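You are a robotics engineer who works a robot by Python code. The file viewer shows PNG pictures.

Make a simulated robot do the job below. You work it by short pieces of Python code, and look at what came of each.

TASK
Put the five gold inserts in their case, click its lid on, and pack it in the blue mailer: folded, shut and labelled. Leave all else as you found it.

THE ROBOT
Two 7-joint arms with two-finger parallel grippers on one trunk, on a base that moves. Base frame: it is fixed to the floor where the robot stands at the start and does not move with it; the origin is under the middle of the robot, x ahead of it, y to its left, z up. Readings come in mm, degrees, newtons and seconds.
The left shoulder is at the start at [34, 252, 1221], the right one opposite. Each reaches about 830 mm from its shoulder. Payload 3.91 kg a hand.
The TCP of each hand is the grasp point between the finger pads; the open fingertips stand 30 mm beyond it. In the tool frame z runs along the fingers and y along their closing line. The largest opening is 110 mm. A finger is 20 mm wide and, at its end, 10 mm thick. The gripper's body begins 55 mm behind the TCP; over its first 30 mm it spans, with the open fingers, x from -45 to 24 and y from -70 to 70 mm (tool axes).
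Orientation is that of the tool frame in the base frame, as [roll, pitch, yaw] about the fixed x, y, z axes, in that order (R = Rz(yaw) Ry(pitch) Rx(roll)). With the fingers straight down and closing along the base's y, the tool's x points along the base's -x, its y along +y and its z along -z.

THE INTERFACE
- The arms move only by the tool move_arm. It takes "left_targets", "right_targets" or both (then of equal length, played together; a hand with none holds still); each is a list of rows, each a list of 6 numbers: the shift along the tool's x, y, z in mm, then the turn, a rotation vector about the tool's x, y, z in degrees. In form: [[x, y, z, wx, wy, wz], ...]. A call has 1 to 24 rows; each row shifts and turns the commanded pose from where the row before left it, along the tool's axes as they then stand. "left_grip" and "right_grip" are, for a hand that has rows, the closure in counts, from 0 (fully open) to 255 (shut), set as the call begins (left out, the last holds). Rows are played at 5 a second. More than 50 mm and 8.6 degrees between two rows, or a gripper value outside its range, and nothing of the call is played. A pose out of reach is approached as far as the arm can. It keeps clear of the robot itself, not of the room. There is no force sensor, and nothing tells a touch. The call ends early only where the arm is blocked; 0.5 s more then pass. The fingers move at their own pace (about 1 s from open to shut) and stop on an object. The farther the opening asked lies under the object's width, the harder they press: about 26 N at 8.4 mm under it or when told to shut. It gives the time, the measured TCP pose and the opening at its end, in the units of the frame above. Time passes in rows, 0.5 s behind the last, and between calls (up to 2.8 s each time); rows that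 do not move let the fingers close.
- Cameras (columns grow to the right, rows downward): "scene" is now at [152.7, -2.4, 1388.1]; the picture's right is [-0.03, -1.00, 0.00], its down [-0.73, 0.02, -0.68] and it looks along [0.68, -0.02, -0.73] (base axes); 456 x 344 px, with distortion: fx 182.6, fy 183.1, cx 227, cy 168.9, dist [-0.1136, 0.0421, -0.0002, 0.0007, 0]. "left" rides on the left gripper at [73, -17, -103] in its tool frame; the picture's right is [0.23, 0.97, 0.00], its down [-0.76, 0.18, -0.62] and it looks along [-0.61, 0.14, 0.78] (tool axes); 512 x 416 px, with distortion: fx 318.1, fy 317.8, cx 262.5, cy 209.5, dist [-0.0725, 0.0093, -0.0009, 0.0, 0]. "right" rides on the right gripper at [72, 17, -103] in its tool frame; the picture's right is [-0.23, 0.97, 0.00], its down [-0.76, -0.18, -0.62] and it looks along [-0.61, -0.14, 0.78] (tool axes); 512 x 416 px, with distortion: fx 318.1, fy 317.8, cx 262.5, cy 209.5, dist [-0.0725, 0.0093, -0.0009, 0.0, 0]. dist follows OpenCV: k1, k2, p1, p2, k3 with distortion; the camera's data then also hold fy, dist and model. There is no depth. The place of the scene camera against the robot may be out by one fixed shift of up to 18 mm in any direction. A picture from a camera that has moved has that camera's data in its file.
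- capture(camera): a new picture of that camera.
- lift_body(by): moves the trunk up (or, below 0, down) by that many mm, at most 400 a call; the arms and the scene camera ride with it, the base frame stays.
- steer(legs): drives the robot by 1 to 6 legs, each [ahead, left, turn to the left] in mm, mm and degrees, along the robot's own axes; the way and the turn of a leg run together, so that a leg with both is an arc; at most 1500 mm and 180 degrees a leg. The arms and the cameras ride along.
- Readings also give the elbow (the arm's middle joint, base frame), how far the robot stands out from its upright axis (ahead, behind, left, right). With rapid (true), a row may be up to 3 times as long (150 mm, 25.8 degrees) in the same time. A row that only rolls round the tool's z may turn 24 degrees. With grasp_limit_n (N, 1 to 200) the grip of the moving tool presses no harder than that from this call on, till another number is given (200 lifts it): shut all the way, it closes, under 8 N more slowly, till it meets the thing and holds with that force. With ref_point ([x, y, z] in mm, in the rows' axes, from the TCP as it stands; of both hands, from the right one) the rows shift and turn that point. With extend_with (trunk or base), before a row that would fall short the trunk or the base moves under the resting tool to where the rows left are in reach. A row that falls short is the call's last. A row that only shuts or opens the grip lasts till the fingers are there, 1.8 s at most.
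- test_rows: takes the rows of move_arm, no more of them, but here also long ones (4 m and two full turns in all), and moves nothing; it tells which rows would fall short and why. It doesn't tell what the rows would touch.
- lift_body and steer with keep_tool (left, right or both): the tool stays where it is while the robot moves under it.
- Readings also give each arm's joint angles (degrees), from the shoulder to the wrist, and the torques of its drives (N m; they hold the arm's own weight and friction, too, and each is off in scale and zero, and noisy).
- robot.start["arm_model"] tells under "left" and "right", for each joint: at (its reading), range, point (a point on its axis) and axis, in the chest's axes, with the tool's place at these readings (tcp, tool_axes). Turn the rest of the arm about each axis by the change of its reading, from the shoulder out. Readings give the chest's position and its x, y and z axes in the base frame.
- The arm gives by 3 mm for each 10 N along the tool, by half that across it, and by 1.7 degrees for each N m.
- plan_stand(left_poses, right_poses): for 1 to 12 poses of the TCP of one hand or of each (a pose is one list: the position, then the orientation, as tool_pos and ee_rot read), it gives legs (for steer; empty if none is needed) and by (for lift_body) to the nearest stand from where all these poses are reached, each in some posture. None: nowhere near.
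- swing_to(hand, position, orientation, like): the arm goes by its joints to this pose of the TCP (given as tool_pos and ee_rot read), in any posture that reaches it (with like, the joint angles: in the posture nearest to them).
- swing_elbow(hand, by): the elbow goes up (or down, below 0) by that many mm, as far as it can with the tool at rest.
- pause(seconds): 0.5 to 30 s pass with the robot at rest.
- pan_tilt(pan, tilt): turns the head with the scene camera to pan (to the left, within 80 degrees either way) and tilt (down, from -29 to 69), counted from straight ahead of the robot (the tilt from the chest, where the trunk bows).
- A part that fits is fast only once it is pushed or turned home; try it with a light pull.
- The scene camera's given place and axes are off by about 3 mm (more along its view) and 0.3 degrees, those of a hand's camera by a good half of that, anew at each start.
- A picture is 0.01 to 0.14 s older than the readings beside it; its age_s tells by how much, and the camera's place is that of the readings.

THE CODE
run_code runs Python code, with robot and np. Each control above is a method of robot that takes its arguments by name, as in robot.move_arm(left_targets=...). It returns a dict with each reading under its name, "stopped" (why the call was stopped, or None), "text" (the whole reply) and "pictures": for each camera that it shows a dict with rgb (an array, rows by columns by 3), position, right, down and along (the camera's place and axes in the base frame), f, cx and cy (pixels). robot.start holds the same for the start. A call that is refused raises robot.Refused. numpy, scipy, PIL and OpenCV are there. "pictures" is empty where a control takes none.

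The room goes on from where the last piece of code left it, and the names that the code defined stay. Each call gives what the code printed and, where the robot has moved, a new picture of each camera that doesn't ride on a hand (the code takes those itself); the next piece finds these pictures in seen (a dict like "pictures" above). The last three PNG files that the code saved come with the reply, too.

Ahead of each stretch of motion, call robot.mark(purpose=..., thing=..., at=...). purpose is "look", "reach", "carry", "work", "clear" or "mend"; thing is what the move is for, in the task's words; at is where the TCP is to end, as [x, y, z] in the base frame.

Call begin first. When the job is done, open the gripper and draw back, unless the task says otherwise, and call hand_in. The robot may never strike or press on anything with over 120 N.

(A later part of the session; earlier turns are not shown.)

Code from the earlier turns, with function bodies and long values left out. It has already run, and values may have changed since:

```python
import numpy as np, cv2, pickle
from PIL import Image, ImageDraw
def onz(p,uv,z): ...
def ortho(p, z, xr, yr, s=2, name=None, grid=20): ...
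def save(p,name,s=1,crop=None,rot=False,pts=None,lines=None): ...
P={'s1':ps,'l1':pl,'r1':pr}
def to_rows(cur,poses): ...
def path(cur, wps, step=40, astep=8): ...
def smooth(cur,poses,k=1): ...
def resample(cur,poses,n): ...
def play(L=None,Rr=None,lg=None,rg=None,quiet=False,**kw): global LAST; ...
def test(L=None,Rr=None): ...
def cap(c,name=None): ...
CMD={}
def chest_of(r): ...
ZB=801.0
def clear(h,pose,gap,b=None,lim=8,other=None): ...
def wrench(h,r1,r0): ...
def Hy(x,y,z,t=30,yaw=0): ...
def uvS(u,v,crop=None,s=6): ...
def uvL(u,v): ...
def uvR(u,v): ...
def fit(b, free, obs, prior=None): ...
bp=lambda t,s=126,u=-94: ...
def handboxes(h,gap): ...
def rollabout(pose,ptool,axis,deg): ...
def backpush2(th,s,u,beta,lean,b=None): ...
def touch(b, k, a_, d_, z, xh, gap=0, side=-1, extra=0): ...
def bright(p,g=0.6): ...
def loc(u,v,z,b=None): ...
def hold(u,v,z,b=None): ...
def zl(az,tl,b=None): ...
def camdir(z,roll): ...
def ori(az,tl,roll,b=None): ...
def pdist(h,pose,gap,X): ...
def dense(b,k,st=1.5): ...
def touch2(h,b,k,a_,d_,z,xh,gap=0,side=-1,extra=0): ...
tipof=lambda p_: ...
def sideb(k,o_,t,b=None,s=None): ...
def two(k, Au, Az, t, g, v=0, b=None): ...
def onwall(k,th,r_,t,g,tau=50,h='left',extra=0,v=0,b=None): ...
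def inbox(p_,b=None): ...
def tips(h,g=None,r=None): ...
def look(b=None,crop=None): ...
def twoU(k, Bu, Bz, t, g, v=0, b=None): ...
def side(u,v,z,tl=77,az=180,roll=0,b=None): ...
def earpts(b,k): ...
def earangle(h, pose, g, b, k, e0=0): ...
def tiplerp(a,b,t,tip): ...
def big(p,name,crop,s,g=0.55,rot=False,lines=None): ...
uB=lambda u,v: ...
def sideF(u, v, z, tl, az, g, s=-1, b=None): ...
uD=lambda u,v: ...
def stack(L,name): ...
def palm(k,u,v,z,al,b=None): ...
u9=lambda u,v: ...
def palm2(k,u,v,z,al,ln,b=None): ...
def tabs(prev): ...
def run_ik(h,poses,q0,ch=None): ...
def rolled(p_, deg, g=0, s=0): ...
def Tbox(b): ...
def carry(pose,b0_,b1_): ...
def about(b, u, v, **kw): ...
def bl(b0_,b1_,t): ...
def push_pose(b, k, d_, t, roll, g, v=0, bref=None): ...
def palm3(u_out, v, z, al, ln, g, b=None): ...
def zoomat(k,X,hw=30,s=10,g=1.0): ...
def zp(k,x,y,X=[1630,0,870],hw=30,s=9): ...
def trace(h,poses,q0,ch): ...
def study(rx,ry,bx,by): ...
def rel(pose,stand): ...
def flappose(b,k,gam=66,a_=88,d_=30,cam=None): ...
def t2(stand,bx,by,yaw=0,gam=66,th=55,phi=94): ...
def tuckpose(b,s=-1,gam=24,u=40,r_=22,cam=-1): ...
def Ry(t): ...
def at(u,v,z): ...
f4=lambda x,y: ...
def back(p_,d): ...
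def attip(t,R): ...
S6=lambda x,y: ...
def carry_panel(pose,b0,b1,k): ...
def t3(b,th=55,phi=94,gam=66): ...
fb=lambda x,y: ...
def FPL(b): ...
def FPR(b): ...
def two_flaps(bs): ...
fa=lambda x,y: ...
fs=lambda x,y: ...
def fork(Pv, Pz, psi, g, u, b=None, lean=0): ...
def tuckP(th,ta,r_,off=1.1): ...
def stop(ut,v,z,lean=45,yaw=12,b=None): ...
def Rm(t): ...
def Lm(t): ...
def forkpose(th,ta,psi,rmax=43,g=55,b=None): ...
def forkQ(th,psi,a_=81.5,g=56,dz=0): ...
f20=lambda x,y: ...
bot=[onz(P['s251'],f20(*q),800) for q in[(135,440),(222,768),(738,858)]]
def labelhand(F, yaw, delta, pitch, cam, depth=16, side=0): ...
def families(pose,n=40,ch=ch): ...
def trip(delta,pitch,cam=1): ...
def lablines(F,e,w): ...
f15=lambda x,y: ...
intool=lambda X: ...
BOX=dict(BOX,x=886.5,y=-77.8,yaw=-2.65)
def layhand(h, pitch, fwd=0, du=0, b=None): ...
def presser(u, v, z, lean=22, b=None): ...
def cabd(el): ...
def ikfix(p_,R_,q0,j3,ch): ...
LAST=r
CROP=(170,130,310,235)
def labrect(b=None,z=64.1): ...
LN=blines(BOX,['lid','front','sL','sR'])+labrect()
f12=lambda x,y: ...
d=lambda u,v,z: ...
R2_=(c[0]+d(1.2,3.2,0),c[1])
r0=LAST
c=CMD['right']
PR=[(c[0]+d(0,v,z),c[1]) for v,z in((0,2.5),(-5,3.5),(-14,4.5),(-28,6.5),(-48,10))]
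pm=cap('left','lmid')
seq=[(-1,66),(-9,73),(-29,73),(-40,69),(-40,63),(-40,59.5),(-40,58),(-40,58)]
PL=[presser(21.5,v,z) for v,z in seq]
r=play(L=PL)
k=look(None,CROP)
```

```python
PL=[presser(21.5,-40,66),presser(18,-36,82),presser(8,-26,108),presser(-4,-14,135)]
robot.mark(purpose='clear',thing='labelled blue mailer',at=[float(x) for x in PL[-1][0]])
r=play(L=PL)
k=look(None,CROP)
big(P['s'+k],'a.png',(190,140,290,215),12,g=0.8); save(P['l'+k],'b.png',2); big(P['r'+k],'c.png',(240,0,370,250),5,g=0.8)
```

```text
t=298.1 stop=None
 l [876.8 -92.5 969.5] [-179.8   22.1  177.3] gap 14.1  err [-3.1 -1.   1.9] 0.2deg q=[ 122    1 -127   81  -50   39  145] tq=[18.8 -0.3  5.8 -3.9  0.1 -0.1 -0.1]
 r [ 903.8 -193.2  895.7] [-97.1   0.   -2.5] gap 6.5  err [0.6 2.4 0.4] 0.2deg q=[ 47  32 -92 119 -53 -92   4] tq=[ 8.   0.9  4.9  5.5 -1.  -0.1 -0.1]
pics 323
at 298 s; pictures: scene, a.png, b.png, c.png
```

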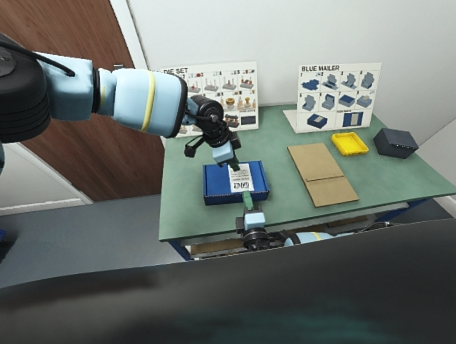

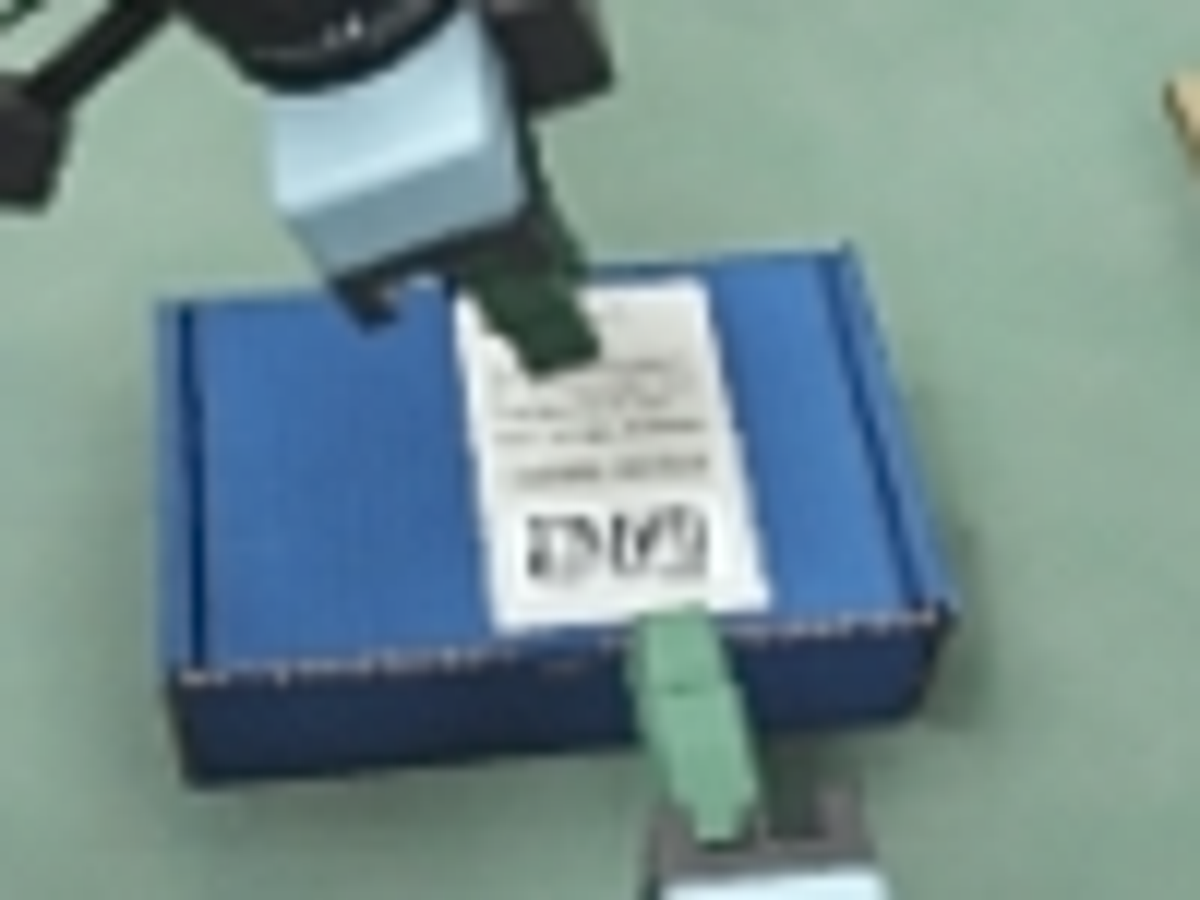

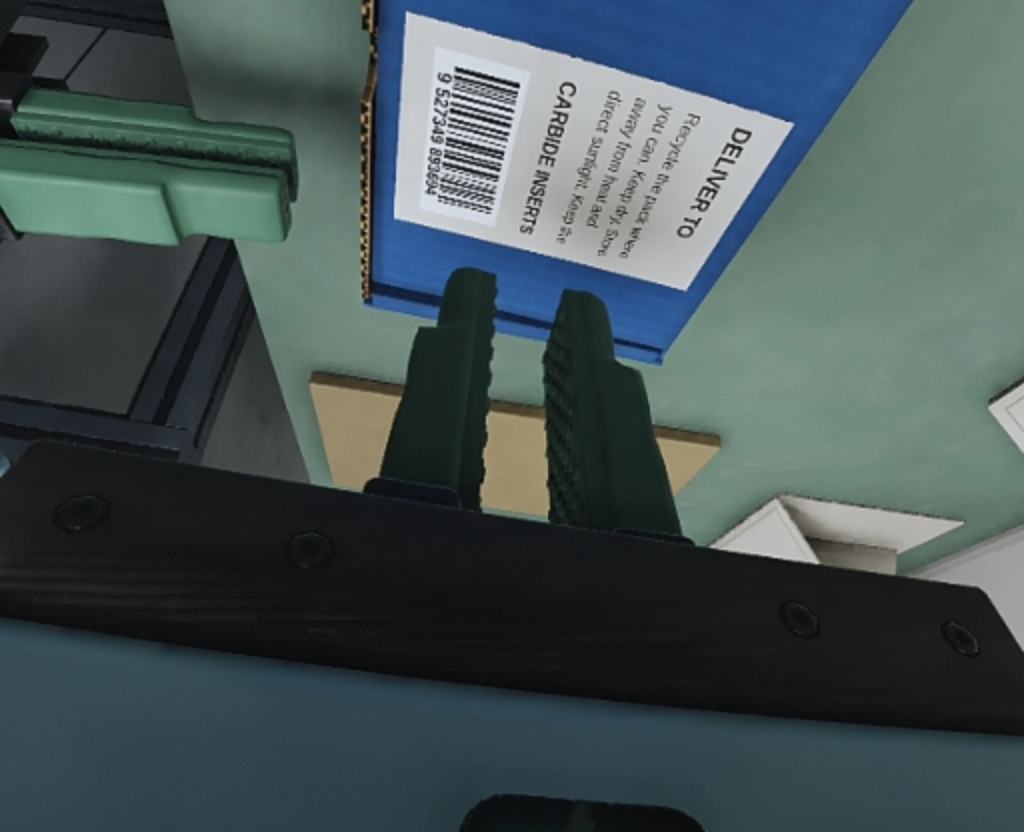

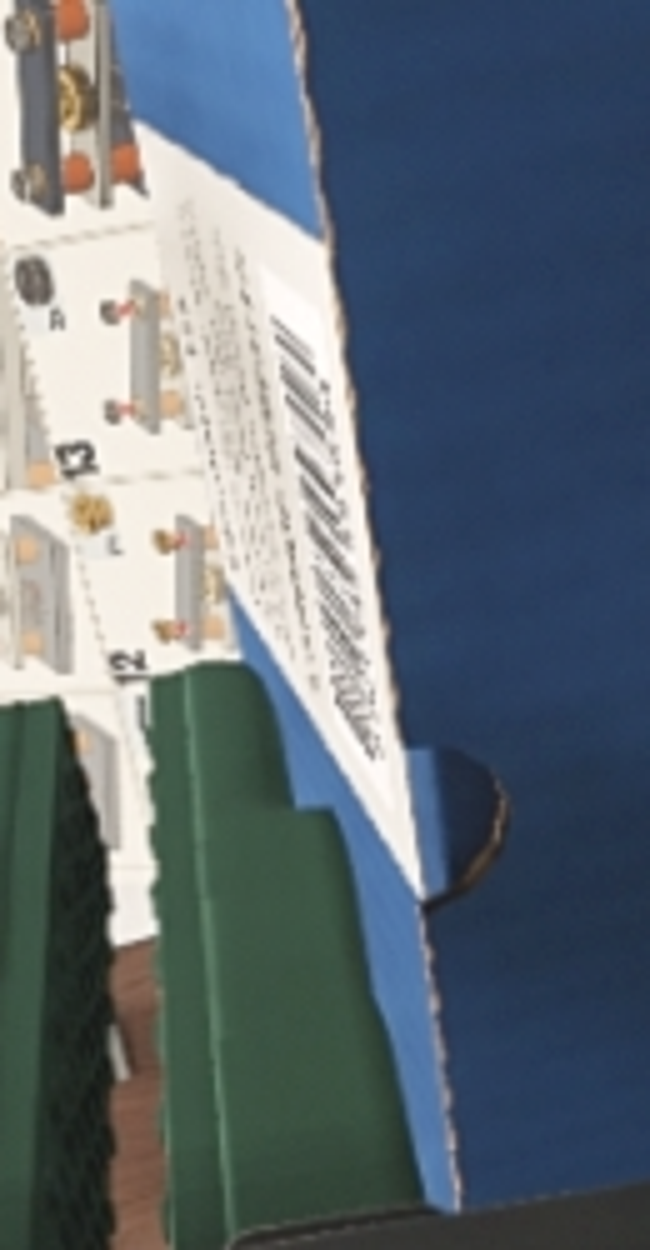

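```python
cl,c=CMD['left'],CMD['right']
EL=(cl[0]+[-170,-50,70],cl[1]); ER=(c[0]+[130,0,110],c[1])
PL=smooth(cl,path(cl,[EL],32),1); PR=smooth(c,path(c,[(c[0]+[25,-4,55],c[1],30),ER],32),1)
PR=resample(c,PR,len(PL)); q=np.array(LAST['right_joint angles']); ch=chest_of(LAST)
for a_,b_ in zip(PL,PR): q,e,el=ikfix(*b_,q,-85,ch); print(b_[0].round(),el.round(),round(cabd(el)),clear('right',b_,110,BOX,25,other=('left',a_,110)),clear('left',a_,110,BOX,25))
print(clear('right',c,110,BOX,25,other=('left',cl,110)))
t=robot.test_rows(left_targets=to_rows(cl,PL),right_targets=to_rows(c,PR)); print(t['text'])
pl=P['l323']; print([inbox(onz(pl,uvL(*q_),ZB+z)).round(1) for q_,z in(((406,12),61),((394,218),61),((686,290),64),((794,123),64),((661,364),64.5),((366,304),64.5),((912,0),63.5))])
```

```text
[ 913. -197.  917.] [1210. -422.  954.] 163 ['OTHER:tip- 37'] []
[ 924. -198.  938.] [1222. -417.  964.] 158 [] []
[ 944. -199.  957.] [1242. -415.  979.] 154 [] []
[ 972. -198.  973.] [1270. -417. 1003.] 155 [] []
[1003. -197.  989.] [1299. -424. 1032.] 170 [] []
[1033. -196. 1005.] [1327. -435. 1065.] 196 [] []
['OTHER:tip- 1', 'BENCH:fing+ 24']
every row is in reach
[array([-18.5, -60.5,  61. ]), array([ 57.3, -60.8,  61. ]), array([58.7, 53.3, 64. ]), array([-17.8,  53.5,  64. ]), array([107.4,  62.9,  64.5]), array([106.3, -70.6,  64.5]), array([-56.9,  63. ,  63.5])]
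at 298 s; pictures: scene
```

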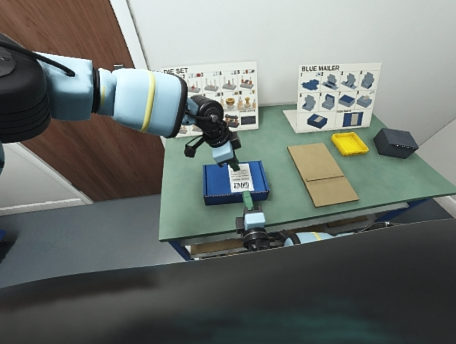

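```python
robot.mark(purpose='clear',thing='finished blue mailer',at=[float(x) for x in ER[0]])
r=play(L=PL,Rr=PR,lg=110,rg=110,grasp_limit_n=200); print(r['right_elbow'])
k=look(None,CROP)
big(P['s'+k],'a.png',(0,0,456,344),3,g=0.9); big(P['s'+k],'b.png',(190,140,290,215),12,g=0.8); save(P['l'+k],'c.png',2)
```

```text
t=299.9 stop=None
 l [ 707.7 -144.8 1037.1] [-179.7   22.   177.3] gap 109.9  err [-2.2 -3.3 -0.5] 0.3deg q=[ 139   29 -133  111  -53   39  142] tq=[16.2 -2.8  6.5 -2.7  0.1 -0.1 -0.2]
 r [1035.3 -193.2 1003.1] [-97.2   0.   -2.3] gap 109.6  err [ 2.1  2.4 -2.2] 0.4deg q=[ 53  60 -86 144 -43 -86   3] tq=[ 7.   5.8  5.3  4.5 -1.1 -0.1 -0.1]
[1329.4, -434.7, 1074.6]
pics 326
at 300 s; pictures: scene, a.png, b.png, c.png
```

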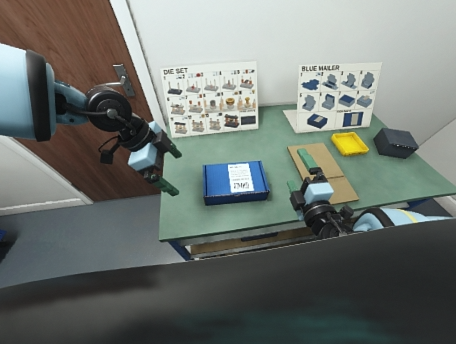

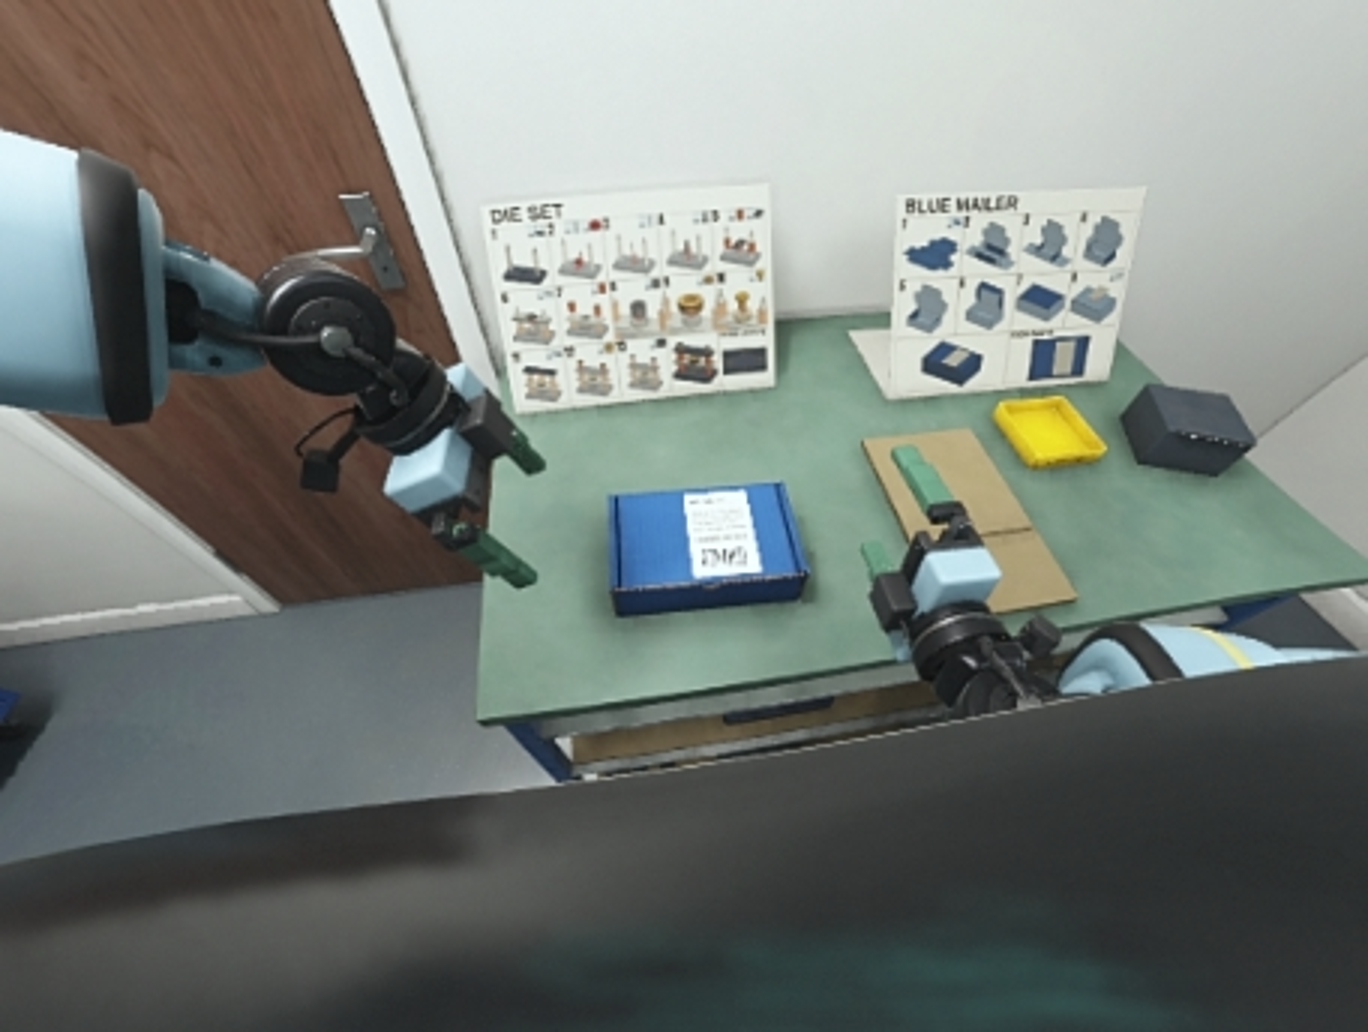

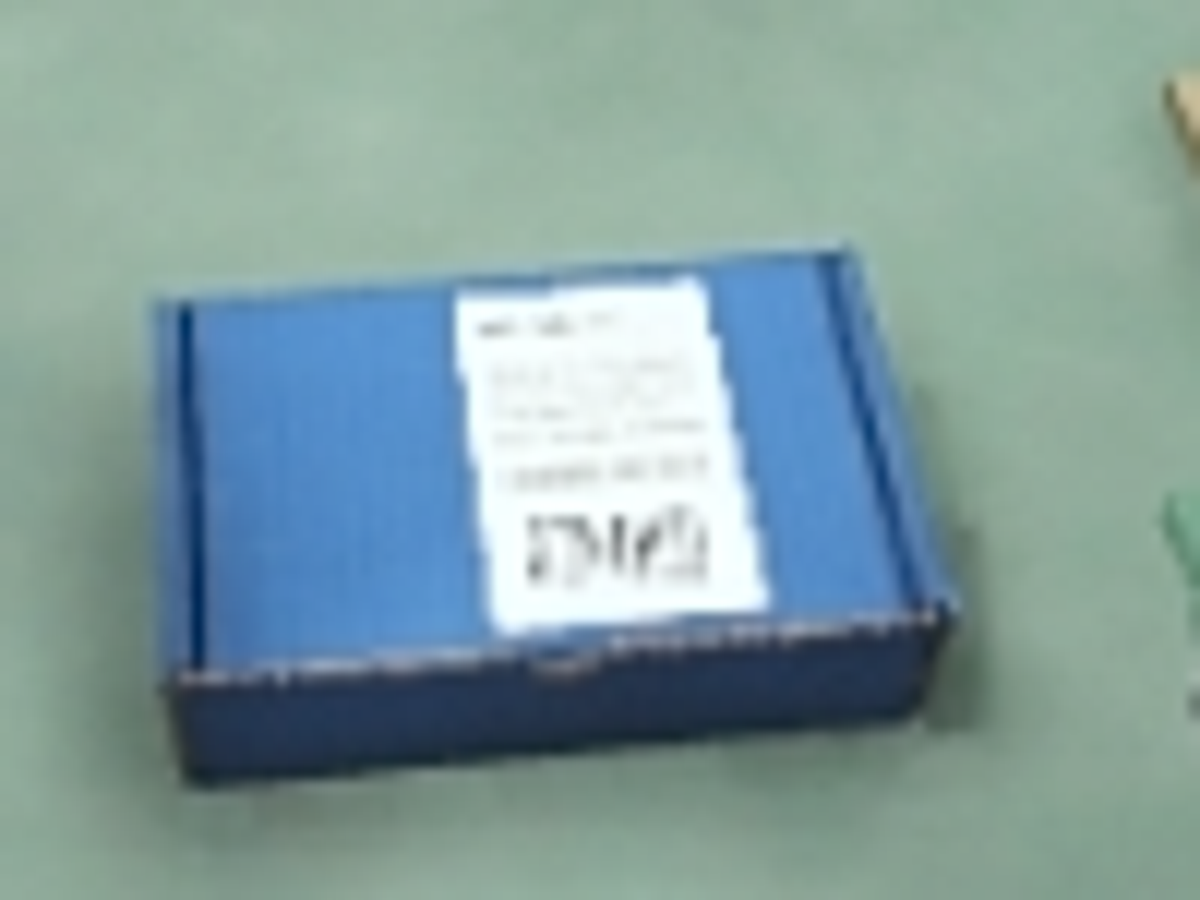

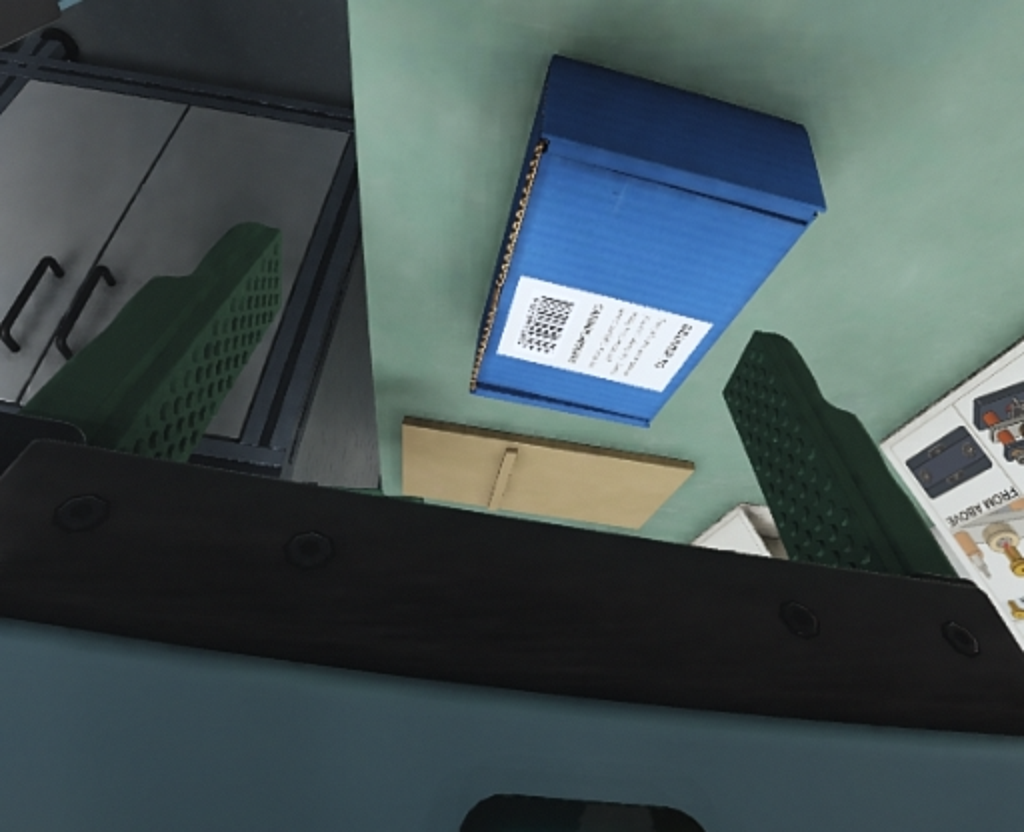

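```python
A_=ortho(P['s0'],810,(600,1780),(-260,420),0.8,grid=0); B_=ortho(P['s326'],810,(600,1780),(-260,420),0.8,grid=0)
W=Image.new('RGB',(A_.width*2+10,A_.height)); W.paste(A_,(0,0)); W.paste(B_,(A_.width+10,0)); W.save('a.png')
big(P['s326'],'t.png',(365,120,425,165),15,g=0.9,lines=[(bot[0],bot[1]),(bot[1],bot[2])]); Image.open('t.png').save('b.png')
```

```text
at 300 s; pictures: a.png, t.png, b.png
```

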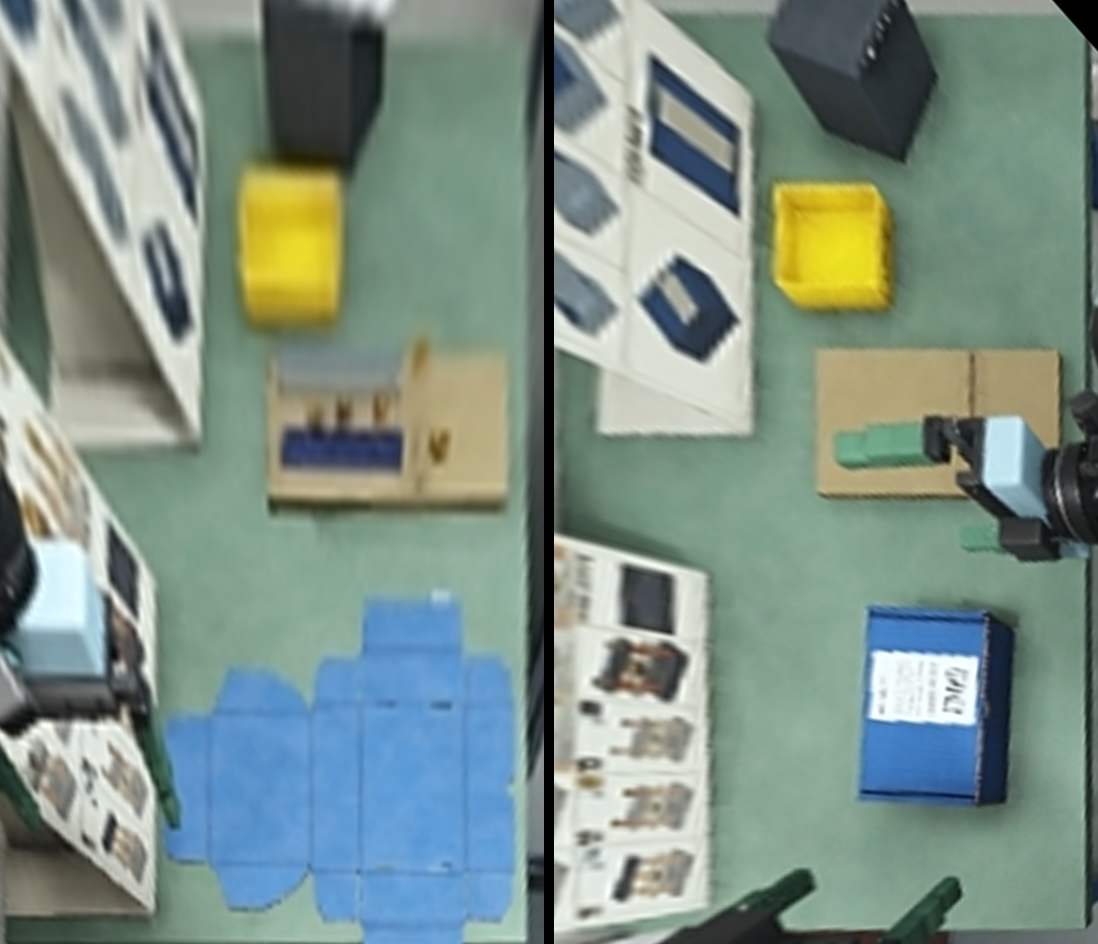

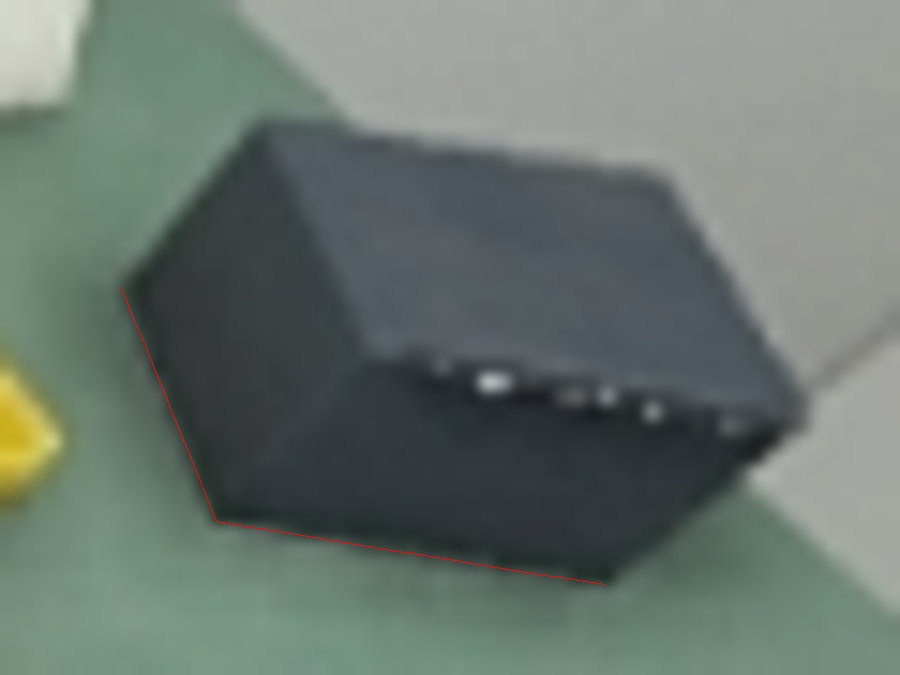

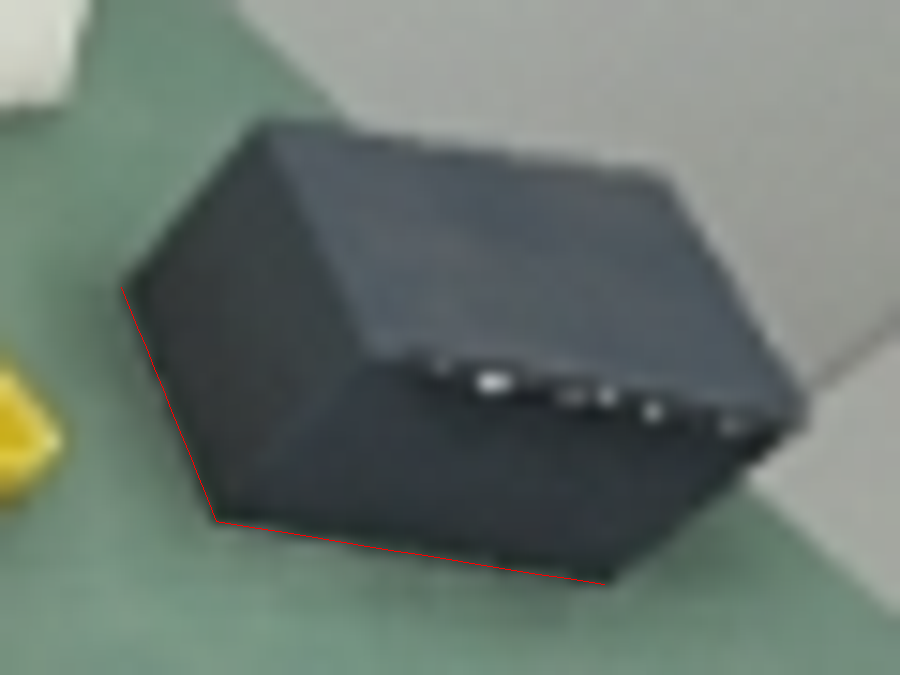

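Request:
hand_in()

```text
Handed in.
```

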